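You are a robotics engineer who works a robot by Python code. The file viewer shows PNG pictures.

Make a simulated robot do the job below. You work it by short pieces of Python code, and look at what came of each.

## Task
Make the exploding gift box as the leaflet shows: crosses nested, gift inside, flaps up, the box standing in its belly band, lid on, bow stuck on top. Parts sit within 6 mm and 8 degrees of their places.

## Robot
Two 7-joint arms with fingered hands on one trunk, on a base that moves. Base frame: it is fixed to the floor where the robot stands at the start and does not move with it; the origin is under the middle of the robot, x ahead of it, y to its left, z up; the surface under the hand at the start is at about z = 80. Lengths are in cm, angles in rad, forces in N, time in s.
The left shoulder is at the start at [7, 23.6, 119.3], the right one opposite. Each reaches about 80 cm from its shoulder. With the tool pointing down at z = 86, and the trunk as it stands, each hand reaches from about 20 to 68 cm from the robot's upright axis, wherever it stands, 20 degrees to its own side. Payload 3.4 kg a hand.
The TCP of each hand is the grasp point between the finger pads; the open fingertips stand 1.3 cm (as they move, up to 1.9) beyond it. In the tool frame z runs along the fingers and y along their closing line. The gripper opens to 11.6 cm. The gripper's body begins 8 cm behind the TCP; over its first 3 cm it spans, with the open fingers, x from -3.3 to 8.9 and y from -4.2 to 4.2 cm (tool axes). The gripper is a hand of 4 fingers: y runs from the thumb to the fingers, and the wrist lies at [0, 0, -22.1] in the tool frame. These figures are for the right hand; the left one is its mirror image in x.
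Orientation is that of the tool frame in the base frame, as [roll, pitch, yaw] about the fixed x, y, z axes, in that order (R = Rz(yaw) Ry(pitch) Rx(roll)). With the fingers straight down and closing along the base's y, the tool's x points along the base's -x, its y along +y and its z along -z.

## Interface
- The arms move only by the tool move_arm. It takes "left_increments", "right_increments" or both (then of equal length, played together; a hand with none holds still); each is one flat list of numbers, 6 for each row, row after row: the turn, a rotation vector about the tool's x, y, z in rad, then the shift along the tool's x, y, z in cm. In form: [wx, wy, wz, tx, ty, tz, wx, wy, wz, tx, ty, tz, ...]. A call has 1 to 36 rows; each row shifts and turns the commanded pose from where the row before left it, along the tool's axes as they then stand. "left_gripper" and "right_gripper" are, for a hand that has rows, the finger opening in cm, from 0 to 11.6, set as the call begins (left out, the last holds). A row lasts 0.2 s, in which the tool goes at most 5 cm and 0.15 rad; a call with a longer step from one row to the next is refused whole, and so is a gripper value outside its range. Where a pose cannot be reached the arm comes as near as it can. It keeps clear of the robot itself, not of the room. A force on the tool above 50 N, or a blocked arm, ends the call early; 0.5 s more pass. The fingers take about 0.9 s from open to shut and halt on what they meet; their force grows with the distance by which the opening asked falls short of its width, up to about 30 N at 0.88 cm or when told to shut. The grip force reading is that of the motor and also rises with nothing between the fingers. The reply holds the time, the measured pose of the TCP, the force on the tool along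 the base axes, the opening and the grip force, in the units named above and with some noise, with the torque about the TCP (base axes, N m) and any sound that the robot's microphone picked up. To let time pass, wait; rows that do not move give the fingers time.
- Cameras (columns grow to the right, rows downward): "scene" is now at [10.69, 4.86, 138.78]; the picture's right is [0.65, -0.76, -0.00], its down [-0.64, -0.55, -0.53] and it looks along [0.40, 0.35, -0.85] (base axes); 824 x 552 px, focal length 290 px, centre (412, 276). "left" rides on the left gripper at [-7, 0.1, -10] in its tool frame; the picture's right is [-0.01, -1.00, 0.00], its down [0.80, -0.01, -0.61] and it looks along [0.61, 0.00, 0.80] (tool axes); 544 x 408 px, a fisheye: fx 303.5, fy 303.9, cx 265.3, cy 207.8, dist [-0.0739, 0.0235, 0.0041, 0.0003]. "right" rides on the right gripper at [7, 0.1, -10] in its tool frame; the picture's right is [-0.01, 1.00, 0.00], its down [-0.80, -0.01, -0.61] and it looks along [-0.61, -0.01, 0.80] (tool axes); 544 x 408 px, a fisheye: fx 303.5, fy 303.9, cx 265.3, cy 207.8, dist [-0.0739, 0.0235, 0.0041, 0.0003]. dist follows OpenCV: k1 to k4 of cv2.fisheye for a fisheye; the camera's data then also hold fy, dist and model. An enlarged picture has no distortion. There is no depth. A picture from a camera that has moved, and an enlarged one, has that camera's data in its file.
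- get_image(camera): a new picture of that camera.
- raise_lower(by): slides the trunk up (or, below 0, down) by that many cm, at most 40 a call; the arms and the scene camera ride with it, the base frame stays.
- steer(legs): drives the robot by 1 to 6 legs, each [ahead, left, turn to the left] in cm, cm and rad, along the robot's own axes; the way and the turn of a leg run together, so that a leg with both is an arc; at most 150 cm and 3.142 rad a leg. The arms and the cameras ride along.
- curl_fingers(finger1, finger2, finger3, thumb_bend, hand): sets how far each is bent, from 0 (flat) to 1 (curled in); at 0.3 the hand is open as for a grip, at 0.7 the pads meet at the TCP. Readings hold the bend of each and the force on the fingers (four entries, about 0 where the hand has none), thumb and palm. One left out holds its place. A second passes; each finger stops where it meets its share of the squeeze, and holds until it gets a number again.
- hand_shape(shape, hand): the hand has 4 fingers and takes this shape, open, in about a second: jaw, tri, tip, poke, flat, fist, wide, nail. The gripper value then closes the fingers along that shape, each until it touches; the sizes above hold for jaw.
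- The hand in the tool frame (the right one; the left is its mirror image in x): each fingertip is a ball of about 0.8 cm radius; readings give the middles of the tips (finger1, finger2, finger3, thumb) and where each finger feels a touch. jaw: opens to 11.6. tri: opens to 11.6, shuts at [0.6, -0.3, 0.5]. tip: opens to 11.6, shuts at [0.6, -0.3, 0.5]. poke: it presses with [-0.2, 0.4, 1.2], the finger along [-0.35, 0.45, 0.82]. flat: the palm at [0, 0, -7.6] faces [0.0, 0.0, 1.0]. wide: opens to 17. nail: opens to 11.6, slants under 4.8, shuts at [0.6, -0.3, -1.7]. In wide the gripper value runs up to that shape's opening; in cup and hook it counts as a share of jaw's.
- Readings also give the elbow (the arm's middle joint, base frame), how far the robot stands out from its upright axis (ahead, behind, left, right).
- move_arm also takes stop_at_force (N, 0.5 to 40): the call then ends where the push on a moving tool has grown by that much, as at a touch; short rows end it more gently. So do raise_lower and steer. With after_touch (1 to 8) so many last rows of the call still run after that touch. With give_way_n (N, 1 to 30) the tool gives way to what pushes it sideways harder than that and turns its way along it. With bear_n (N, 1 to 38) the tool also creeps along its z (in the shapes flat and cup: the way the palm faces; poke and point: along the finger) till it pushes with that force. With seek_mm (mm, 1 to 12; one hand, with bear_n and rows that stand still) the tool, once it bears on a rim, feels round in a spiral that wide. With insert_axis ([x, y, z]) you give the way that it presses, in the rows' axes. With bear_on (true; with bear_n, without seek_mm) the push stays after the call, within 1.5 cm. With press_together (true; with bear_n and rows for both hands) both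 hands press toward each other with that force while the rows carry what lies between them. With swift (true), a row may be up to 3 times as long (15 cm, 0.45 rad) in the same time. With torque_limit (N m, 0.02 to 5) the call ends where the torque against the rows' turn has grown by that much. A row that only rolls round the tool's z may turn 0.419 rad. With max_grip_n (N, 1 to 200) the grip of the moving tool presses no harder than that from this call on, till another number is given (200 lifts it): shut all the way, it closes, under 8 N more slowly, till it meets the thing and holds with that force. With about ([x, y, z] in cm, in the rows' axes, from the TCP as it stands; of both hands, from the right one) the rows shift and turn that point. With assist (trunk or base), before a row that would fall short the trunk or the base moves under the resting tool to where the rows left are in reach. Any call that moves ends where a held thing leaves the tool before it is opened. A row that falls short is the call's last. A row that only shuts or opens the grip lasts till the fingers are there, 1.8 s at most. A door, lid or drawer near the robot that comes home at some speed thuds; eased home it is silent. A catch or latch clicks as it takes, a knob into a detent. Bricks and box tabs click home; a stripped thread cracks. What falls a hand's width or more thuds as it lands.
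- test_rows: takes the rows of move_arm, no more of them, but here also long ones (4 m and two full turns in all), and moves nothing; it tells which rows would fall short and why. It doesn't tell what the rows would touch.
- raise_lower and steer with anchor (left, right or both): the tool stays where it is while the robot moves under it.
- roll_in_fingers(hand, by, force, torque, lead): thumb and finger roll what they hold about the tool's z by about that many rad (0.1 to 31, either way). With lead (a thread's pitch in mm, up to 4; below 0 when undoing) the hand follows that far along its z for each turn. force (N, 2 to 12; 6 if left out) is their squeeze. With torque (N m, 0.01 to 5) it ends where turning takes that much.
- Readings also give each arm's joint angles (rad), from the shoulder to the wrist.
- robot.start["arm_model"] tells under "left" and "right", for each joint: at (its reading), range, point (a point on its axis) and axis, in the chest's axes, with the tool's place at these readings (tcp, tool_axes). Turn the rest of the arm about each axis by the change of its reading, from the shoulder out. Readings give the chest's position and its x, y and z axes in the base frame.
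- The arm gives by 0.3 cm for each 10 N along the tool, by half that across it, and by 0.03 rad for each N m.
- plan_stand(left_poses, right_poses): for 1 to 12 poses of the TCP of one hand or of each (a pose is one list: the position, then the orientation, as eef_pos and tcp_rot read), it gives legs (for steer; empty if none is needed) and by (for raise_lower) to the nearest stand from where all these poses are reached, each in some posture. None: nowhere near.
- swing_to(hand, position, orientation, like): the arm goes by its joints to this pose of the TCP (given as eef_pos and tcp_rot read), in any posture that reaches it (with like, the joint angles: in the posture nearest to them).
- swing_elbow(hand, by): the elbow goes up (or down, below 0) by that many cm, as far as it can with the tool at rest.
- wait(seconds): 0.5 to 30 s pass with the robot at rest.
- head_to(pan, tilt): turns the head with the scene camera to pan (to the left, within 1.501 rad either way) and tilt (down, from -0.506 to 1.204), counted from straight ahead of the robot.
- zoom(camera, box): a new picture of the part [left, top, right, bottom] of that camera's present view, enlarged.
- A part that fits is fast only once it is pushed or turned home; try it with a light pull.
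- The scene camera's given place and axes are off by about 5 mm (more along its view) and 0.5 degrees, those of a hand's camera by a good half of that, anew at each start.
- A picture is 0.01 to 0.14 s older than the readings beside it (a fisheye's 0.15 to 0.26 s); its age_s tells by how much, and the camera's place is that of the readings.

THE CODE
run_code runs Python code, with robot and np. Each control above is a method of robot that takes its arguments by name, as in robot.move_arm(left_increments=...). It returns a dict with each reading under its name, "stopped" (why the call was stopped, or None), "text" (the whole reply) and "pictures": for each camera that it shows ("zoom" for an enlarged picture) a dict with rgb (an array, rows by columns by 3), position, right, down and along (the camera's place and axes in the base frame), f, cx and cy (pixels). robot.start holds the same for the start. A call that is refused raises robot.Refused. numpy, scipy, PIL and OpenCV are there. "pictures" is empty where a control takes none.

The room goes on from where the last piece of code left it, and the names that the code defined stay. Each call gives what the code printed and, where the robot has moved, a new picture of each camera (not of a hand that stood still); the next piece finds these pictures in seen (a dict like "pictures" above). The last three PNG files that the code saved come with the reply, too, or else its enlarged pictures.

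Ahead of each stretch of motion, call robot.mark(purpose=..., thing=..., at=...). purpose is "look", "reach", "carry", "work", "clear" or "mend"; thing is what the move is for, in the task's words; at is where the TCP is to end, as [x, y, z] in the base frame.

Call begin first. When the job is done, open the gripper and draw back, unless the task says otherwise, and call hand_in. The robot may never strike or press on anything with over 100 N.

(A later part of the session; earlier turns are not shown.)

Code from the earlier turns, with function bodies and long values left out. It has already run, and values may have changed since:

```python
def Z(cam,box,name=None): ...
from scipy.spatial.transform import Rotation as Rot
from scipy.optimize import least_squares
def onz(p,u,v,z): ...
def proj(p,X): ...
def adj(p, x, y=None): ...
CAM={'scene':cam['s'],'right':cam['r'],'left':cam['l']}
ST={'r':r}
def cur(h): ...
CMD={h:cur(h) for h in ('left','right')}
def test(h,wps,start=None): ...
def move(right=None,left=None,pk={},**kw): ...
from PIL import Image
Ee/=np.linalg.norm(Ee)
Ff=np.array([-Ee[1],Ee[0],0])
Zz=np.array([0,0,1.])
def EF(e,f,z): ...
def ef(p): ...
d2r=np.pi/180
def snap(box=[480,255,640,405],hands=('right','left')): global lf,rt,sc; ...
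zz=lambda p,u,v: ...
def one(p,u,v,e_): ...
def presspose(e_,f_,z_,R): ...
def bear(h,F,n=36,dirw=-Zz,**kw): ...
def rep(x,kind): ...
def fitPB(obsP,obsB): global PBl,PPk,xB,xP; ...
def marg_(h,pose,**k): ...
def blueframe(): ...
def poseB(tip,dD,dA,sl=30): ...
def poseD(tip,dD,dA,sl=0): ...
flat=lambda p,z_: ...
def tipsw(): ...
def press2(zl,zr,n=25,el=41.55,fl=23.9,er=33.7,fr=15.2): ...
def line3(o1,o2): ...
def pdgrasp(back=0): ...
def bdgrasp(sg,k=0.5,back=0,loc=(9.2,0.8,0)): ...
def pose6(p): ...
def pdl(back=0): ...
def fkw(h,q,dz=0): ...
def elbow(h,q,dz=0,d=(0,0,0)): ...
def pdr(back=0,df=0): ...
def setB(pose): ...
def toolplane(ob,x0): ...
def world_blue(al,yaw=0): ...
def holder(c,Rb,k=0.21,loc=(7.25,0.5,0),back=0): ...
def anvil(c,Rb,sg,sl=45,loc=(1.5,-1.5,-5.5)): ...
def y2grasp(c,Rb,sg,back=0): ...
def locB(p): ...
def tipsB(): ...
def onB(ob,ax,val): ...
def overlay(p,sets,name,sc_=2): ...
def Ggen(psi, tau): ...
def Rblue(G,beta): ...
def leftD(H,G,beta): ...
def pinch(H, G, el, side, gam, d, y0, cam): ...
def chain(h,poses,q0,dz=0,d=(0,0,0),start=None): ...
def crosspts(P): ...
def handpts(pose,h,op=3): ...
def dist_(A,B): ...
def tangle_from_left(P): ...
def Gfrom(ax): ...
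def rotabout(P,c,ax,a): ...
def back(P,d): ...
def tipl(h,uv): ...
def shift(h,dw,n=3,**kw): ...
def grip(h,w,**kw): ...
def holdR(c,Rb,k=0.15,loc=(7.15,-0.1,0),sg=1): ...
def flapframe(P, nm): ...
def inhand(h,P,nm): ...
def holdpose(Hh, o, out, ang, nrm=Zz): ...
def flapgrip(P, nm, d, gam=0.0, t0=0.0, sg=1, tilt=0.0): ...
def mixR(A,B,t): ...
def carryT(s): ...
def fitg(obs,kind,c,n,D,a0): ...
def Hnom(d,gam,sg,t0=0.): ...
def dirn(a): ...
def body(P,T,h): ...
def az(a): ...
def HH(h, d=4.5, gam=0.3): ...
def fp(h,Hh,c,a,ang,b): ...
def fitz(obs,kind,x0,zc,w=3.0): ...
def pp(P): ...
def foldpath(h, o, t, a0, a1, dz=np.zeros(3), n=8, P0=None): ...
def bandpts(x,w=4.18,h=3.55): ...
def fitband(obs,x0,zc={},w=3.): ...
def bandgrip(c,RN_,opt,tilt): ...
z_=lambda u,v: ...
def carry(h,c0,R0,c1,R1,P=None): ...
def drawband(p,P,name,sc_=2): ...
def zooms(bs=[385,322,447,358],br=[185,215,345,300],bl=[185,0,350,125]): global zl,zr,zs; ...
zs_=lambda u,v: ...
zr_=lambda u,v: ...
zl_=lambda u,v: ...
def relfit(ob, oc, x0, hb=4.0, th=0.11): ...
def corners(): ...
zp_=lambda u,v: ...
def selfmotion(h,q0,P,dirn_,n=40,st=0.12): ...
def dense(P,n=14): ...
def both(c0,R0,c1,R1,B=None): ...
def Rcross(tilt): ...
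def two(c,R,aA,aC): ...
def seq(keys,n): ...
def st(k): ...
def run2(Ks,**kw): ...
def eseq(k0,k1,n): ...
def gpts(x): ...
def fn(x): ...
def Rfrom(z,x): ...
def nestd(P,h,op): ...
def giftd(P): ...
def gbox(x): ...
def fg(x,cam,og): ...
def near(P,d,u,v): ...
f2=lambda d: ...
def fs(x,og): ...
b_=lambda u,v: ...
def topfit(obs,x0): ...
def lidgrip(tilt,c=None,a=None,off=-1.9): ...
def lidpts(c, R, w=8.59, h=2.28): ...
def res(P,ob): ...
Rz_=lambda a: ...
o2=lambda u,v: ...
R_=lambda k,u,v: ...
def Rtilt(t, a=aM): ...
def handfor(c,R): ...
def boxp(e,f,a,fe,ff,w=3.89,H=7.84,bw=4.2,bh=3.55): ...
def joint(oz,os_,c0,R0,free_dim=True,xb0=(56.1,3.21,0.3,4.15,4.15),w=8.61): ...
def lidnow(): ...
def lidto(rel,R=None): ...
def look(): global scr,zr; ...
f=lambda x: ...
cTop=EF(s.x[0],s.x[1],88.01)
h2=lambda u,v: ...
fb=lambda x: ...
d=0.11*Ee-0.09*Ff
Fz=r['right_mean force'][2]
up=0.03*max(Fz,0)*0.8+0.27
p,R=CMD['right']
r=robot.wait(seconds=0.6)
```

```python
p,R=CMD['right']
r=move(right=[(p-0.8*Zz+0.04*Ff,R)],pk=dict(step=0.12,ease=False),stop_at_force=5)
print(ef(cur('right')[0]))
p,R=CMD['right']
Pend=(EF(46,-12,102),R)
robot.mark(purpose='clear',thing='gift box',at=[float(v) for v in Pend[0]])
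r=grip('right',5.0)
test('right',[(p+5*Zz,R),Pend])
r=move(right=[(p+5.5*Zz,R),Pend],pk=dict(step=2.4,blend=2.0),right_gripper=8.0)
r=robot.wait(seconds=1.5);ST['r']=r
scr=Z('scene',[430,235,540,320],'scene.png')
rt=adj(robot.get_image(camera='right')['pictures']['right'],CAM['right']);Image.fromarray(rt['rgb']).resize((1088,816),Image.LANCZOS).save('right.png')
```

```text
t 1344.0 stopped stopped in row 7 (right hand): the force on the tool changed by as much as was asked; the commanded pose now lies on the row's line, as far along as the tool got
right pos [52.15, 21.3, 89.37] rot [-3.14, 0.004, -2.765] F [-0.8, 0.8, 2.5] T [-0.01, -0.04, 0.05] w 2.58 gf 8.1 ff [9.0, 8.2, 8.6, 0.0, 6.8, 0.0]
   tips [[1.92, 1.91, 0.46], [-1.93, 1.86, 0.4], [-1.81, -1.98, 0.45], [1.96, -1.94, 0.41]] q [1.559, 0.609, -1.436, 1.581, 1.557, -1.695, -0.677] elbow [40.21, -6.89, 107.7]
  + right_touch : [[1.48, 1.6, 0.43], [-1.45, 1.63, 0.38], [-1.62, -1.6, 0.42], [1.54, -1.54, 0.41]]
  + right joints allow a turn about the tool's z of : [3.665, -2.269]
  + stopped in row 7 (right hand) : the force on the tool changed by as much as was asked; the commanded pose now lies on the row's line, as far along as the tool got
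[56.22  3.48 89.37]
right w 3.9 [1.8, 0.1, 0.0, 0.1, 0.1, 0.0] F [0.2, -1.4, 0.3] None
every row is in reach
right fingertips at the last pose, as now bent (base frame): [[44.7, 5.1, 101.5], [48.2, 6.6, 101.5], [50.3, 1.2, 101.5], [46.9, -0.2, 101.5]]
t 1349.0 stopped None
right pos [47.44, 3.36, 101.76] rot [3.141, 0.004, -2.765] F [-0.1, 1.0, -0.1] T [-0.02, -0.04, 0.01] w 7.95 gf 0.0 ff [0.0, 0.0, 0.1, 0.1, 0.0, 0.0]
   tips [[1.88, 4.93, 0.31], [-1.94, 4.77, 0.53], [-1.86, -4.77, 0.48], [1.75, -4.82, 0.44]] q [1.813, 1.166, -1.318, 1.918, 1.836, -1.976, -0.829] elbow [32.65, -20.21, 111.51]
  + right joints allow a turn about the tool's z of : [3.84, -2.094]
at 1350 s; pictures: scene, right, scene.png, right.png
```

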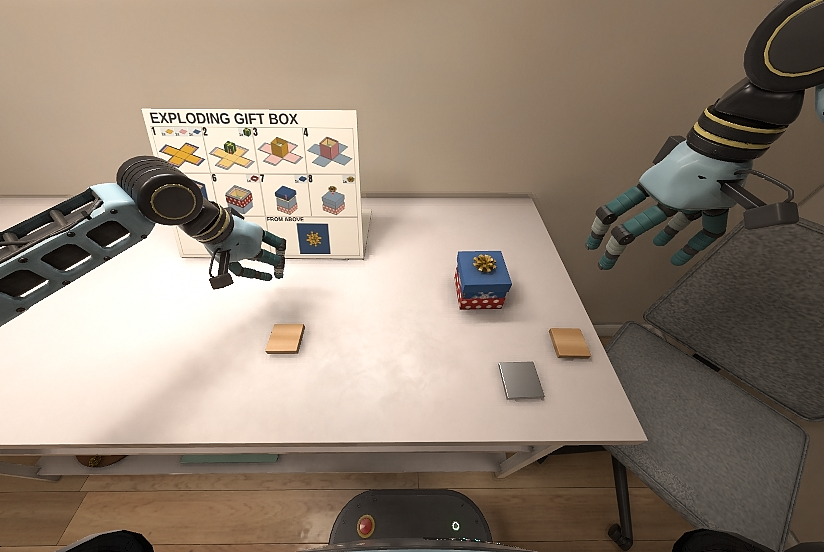

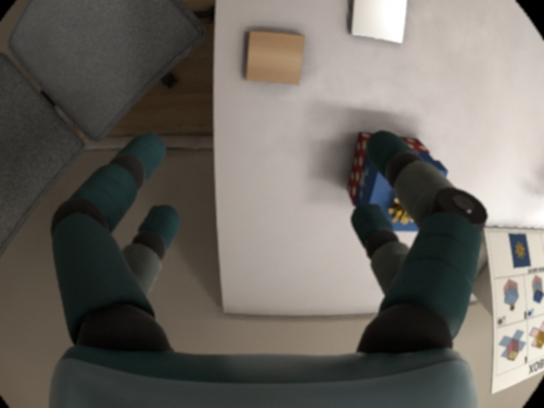

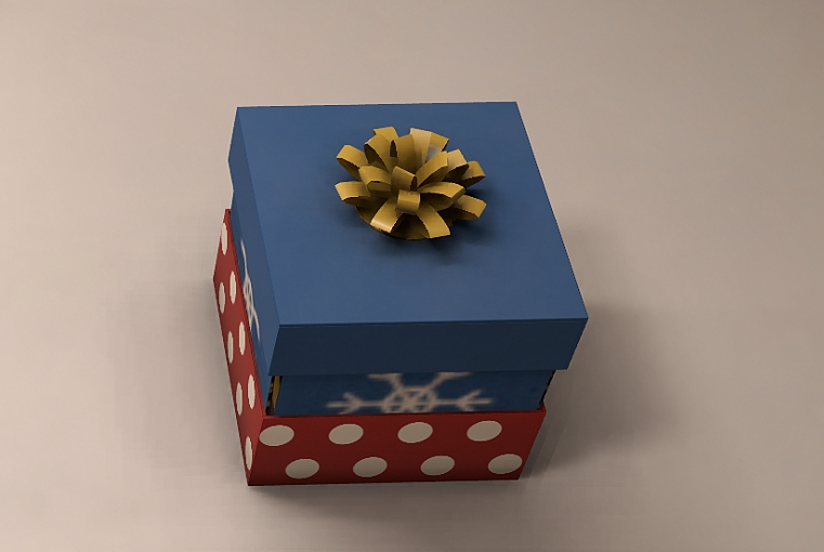

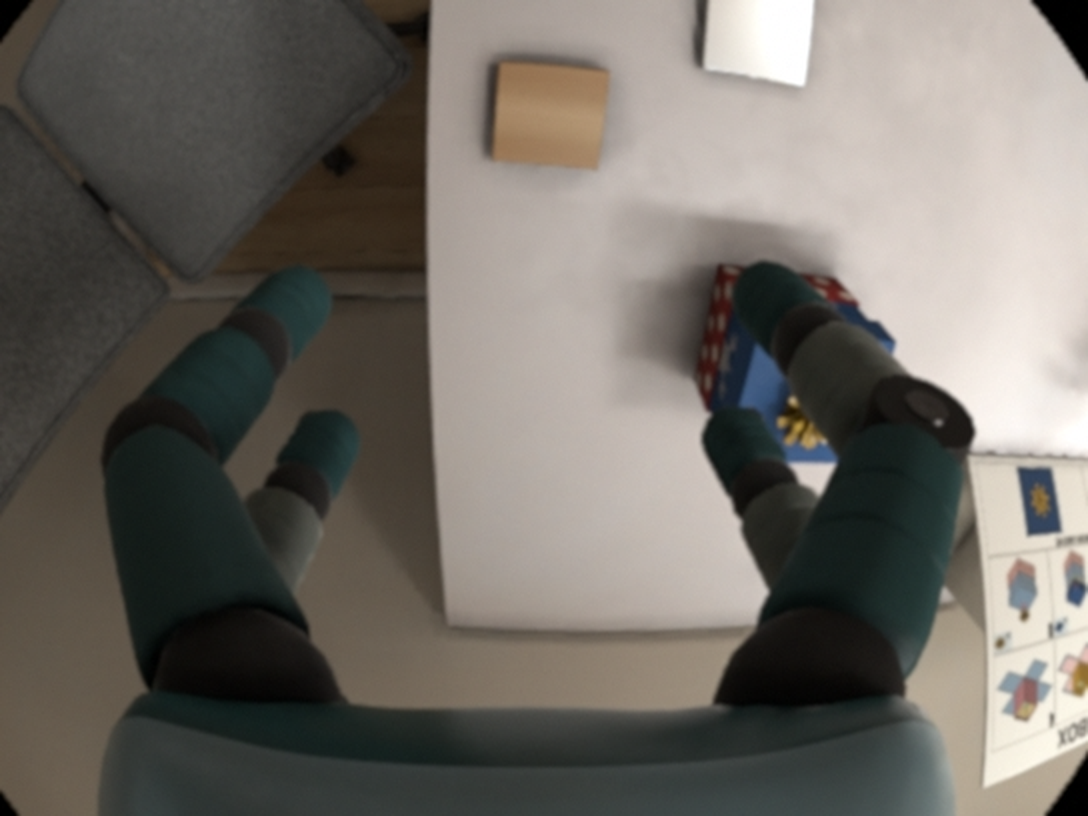

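```python
sa=adj(scr,CAM['scene'])
ob=[(sa,'flt',238,107),(sa,'frt',516,101),(sa,'nrt',589,318),(sa,'nlt',278,325),(sa,'nlb',268,376),(sa,'nrb',569,369),(sa,'flb',228,160)]
obb=[(sa,'bandnlb',248,486),(sa,'bandnlt',257,417),(sa,'bandnrt',546,409),(sa,'bandflt',224,209),(sa,'bandflb',212,279),(sa,'bandnrb',520,479)]
sb=least_squares(lambda x:res(boxp(x[0],x[1],x[2],4.1,4.1),obb),[56.1,3.3,0.5]);print('band',sb.x.round(2),np.abs(sb.fun).max().round(2))
f=lambda x:res(lidpts(EF(*x[:3]),Rot.from_rotvec(x[3:6]).as_matrix()@Rz_(0.5),8.62,2.29),ob)
s=least_squares(f,[56.1,3.3,85.7,0,0,0]);print('lid',s.x[:3].round(2),(ef(s.x[3:]*1000)/1000/d2r).round(2),np.abs(s.fun).max().round(2))
zt=s.x[2]+2.29+0.96
tips=[(384,128),(340,152),(337,192),(378,226),(441,237),(483,208),(481,170),(440,135)]
Q=np.array([ef(onz(sa,u,v,zt)) for u,v in tips]);print('bow',Q.mean(0).round(2),np.linalg.norm(Q-Q.mean(0),axis=1).round(2))
S0=adj(robot.start['pictures']['scene'],CAM['scene']);S1=adj(robot.get_image(camera='scene')['pictures']['scene'],CAM['scene'])
def ortho(p,z=80.6):
    E,F=np.meshgrid(np.linspace(95,25,420),np.linspace(80,-25,630),indexing='ij');P=E[...,None]*Ee+F[...,None]*Ff+z*Zz
    uv=np.array(proj(p,P.reshape(-1,3))).reshape(420,630,2).astype(np.float32)
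    import cv2;return cv2.remap(p['rgb'],uv[...,0],uv[...,1],cv2.INTER_LINEAR)
Image.fromarray(np.concatenate([ortho(S0),ortho(S1)],1)).save('cmp.png')
```

```text
band [56.07  3.42  0.61] 0.16
lid [56.05  3.44 85.77] [-0.42  0.11 -0.16] 0.04
bow [56.22  3.44 89.02] [2.17 2.18 2.23 2.16 2.24 2.18 2.16 2.19]
at 1350 s; pictures: cmp.png
```

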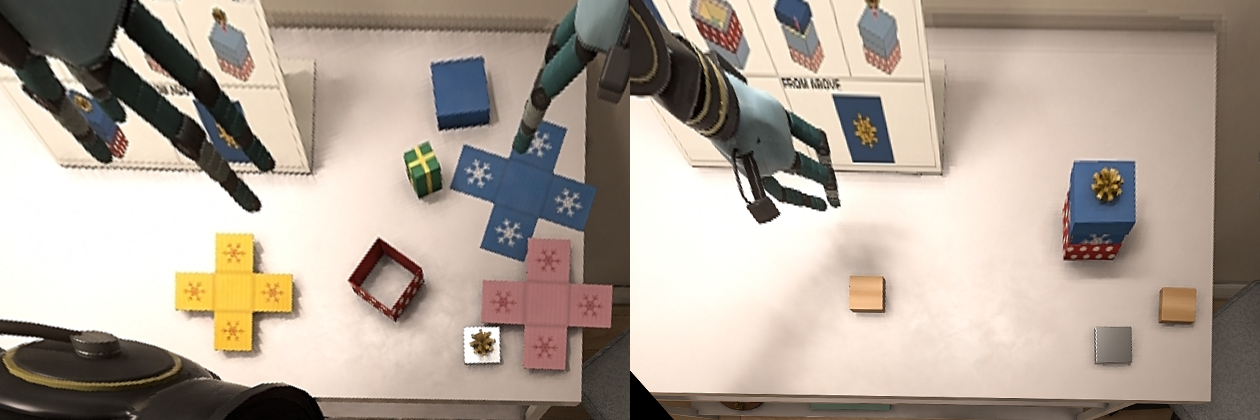

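```python
p,R=CMD['left'];Pl=(p+6*Zz-5*Ee-3*Ff,R)
robot.mark(purpose='clear',thing='gift box',at=[float(v) for v in Pl[0]])
test('left',[Pl])
r=move(left=[Pl],pk=dict(step=2.2),left_gripper=8.0)
r=robot.wait(seconds=2)
scr=Z('scene',[430,235,540,320],'scene.png')
```

```text
every row is in reach
left fingertips at the last pose, as now bent (base frame): [[35.8, 53.9, 92.4], [39.1, 55.4, 93.4], [38.3, 57.5, 92.9], [35.0, 55.9, 91.9]]
t 1352.8 stopped None
left pos [37.06, 55.48, 93.0] rot [2.915, -0.282, 0.436] F [0.5, 0.0, -0.5] T [-0.02, -0.03, 0.02] w 7.96 gf 0.2 ff [0.0, 0.1, 0.0, 0.0, 0.0, 0.1]
   tips [[-1.88, 4.66, 0.47], [1.88, 4.79, 0.48], [1.84, -4.81, 0.42], [-1.86, -4.78, 0.42]] q [1.337, 1.222, -1.098, 2.11, 1.52, -1.484, -0.602] elbow [2.96, 71.15, 105.62]
  + left joints allow a turn about the tool's z of : [2.269, -3.491]
at 1355 s; pictures: scene, left, scene.png
```

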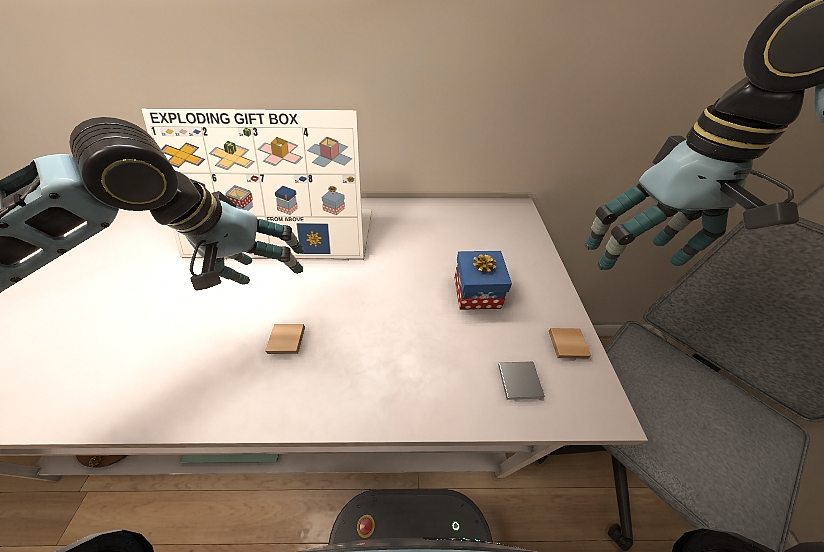

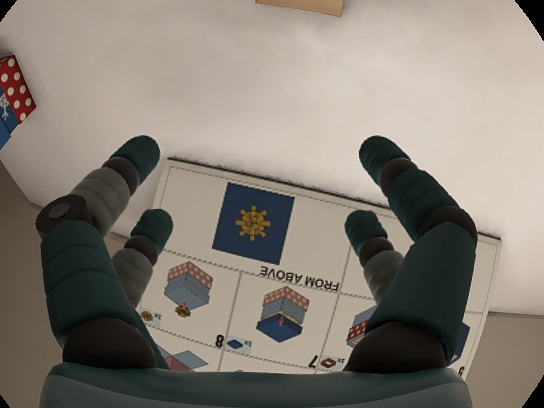

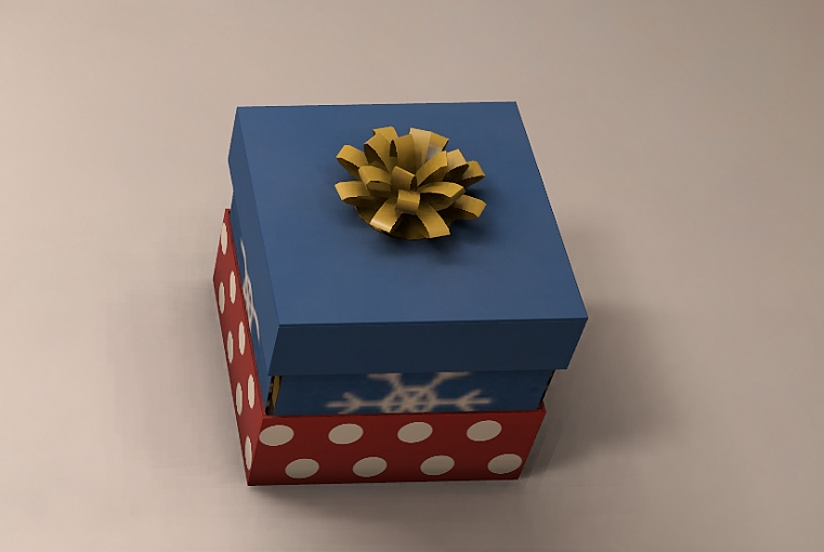

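Request:
hand_in()

```text
Handed in.
```

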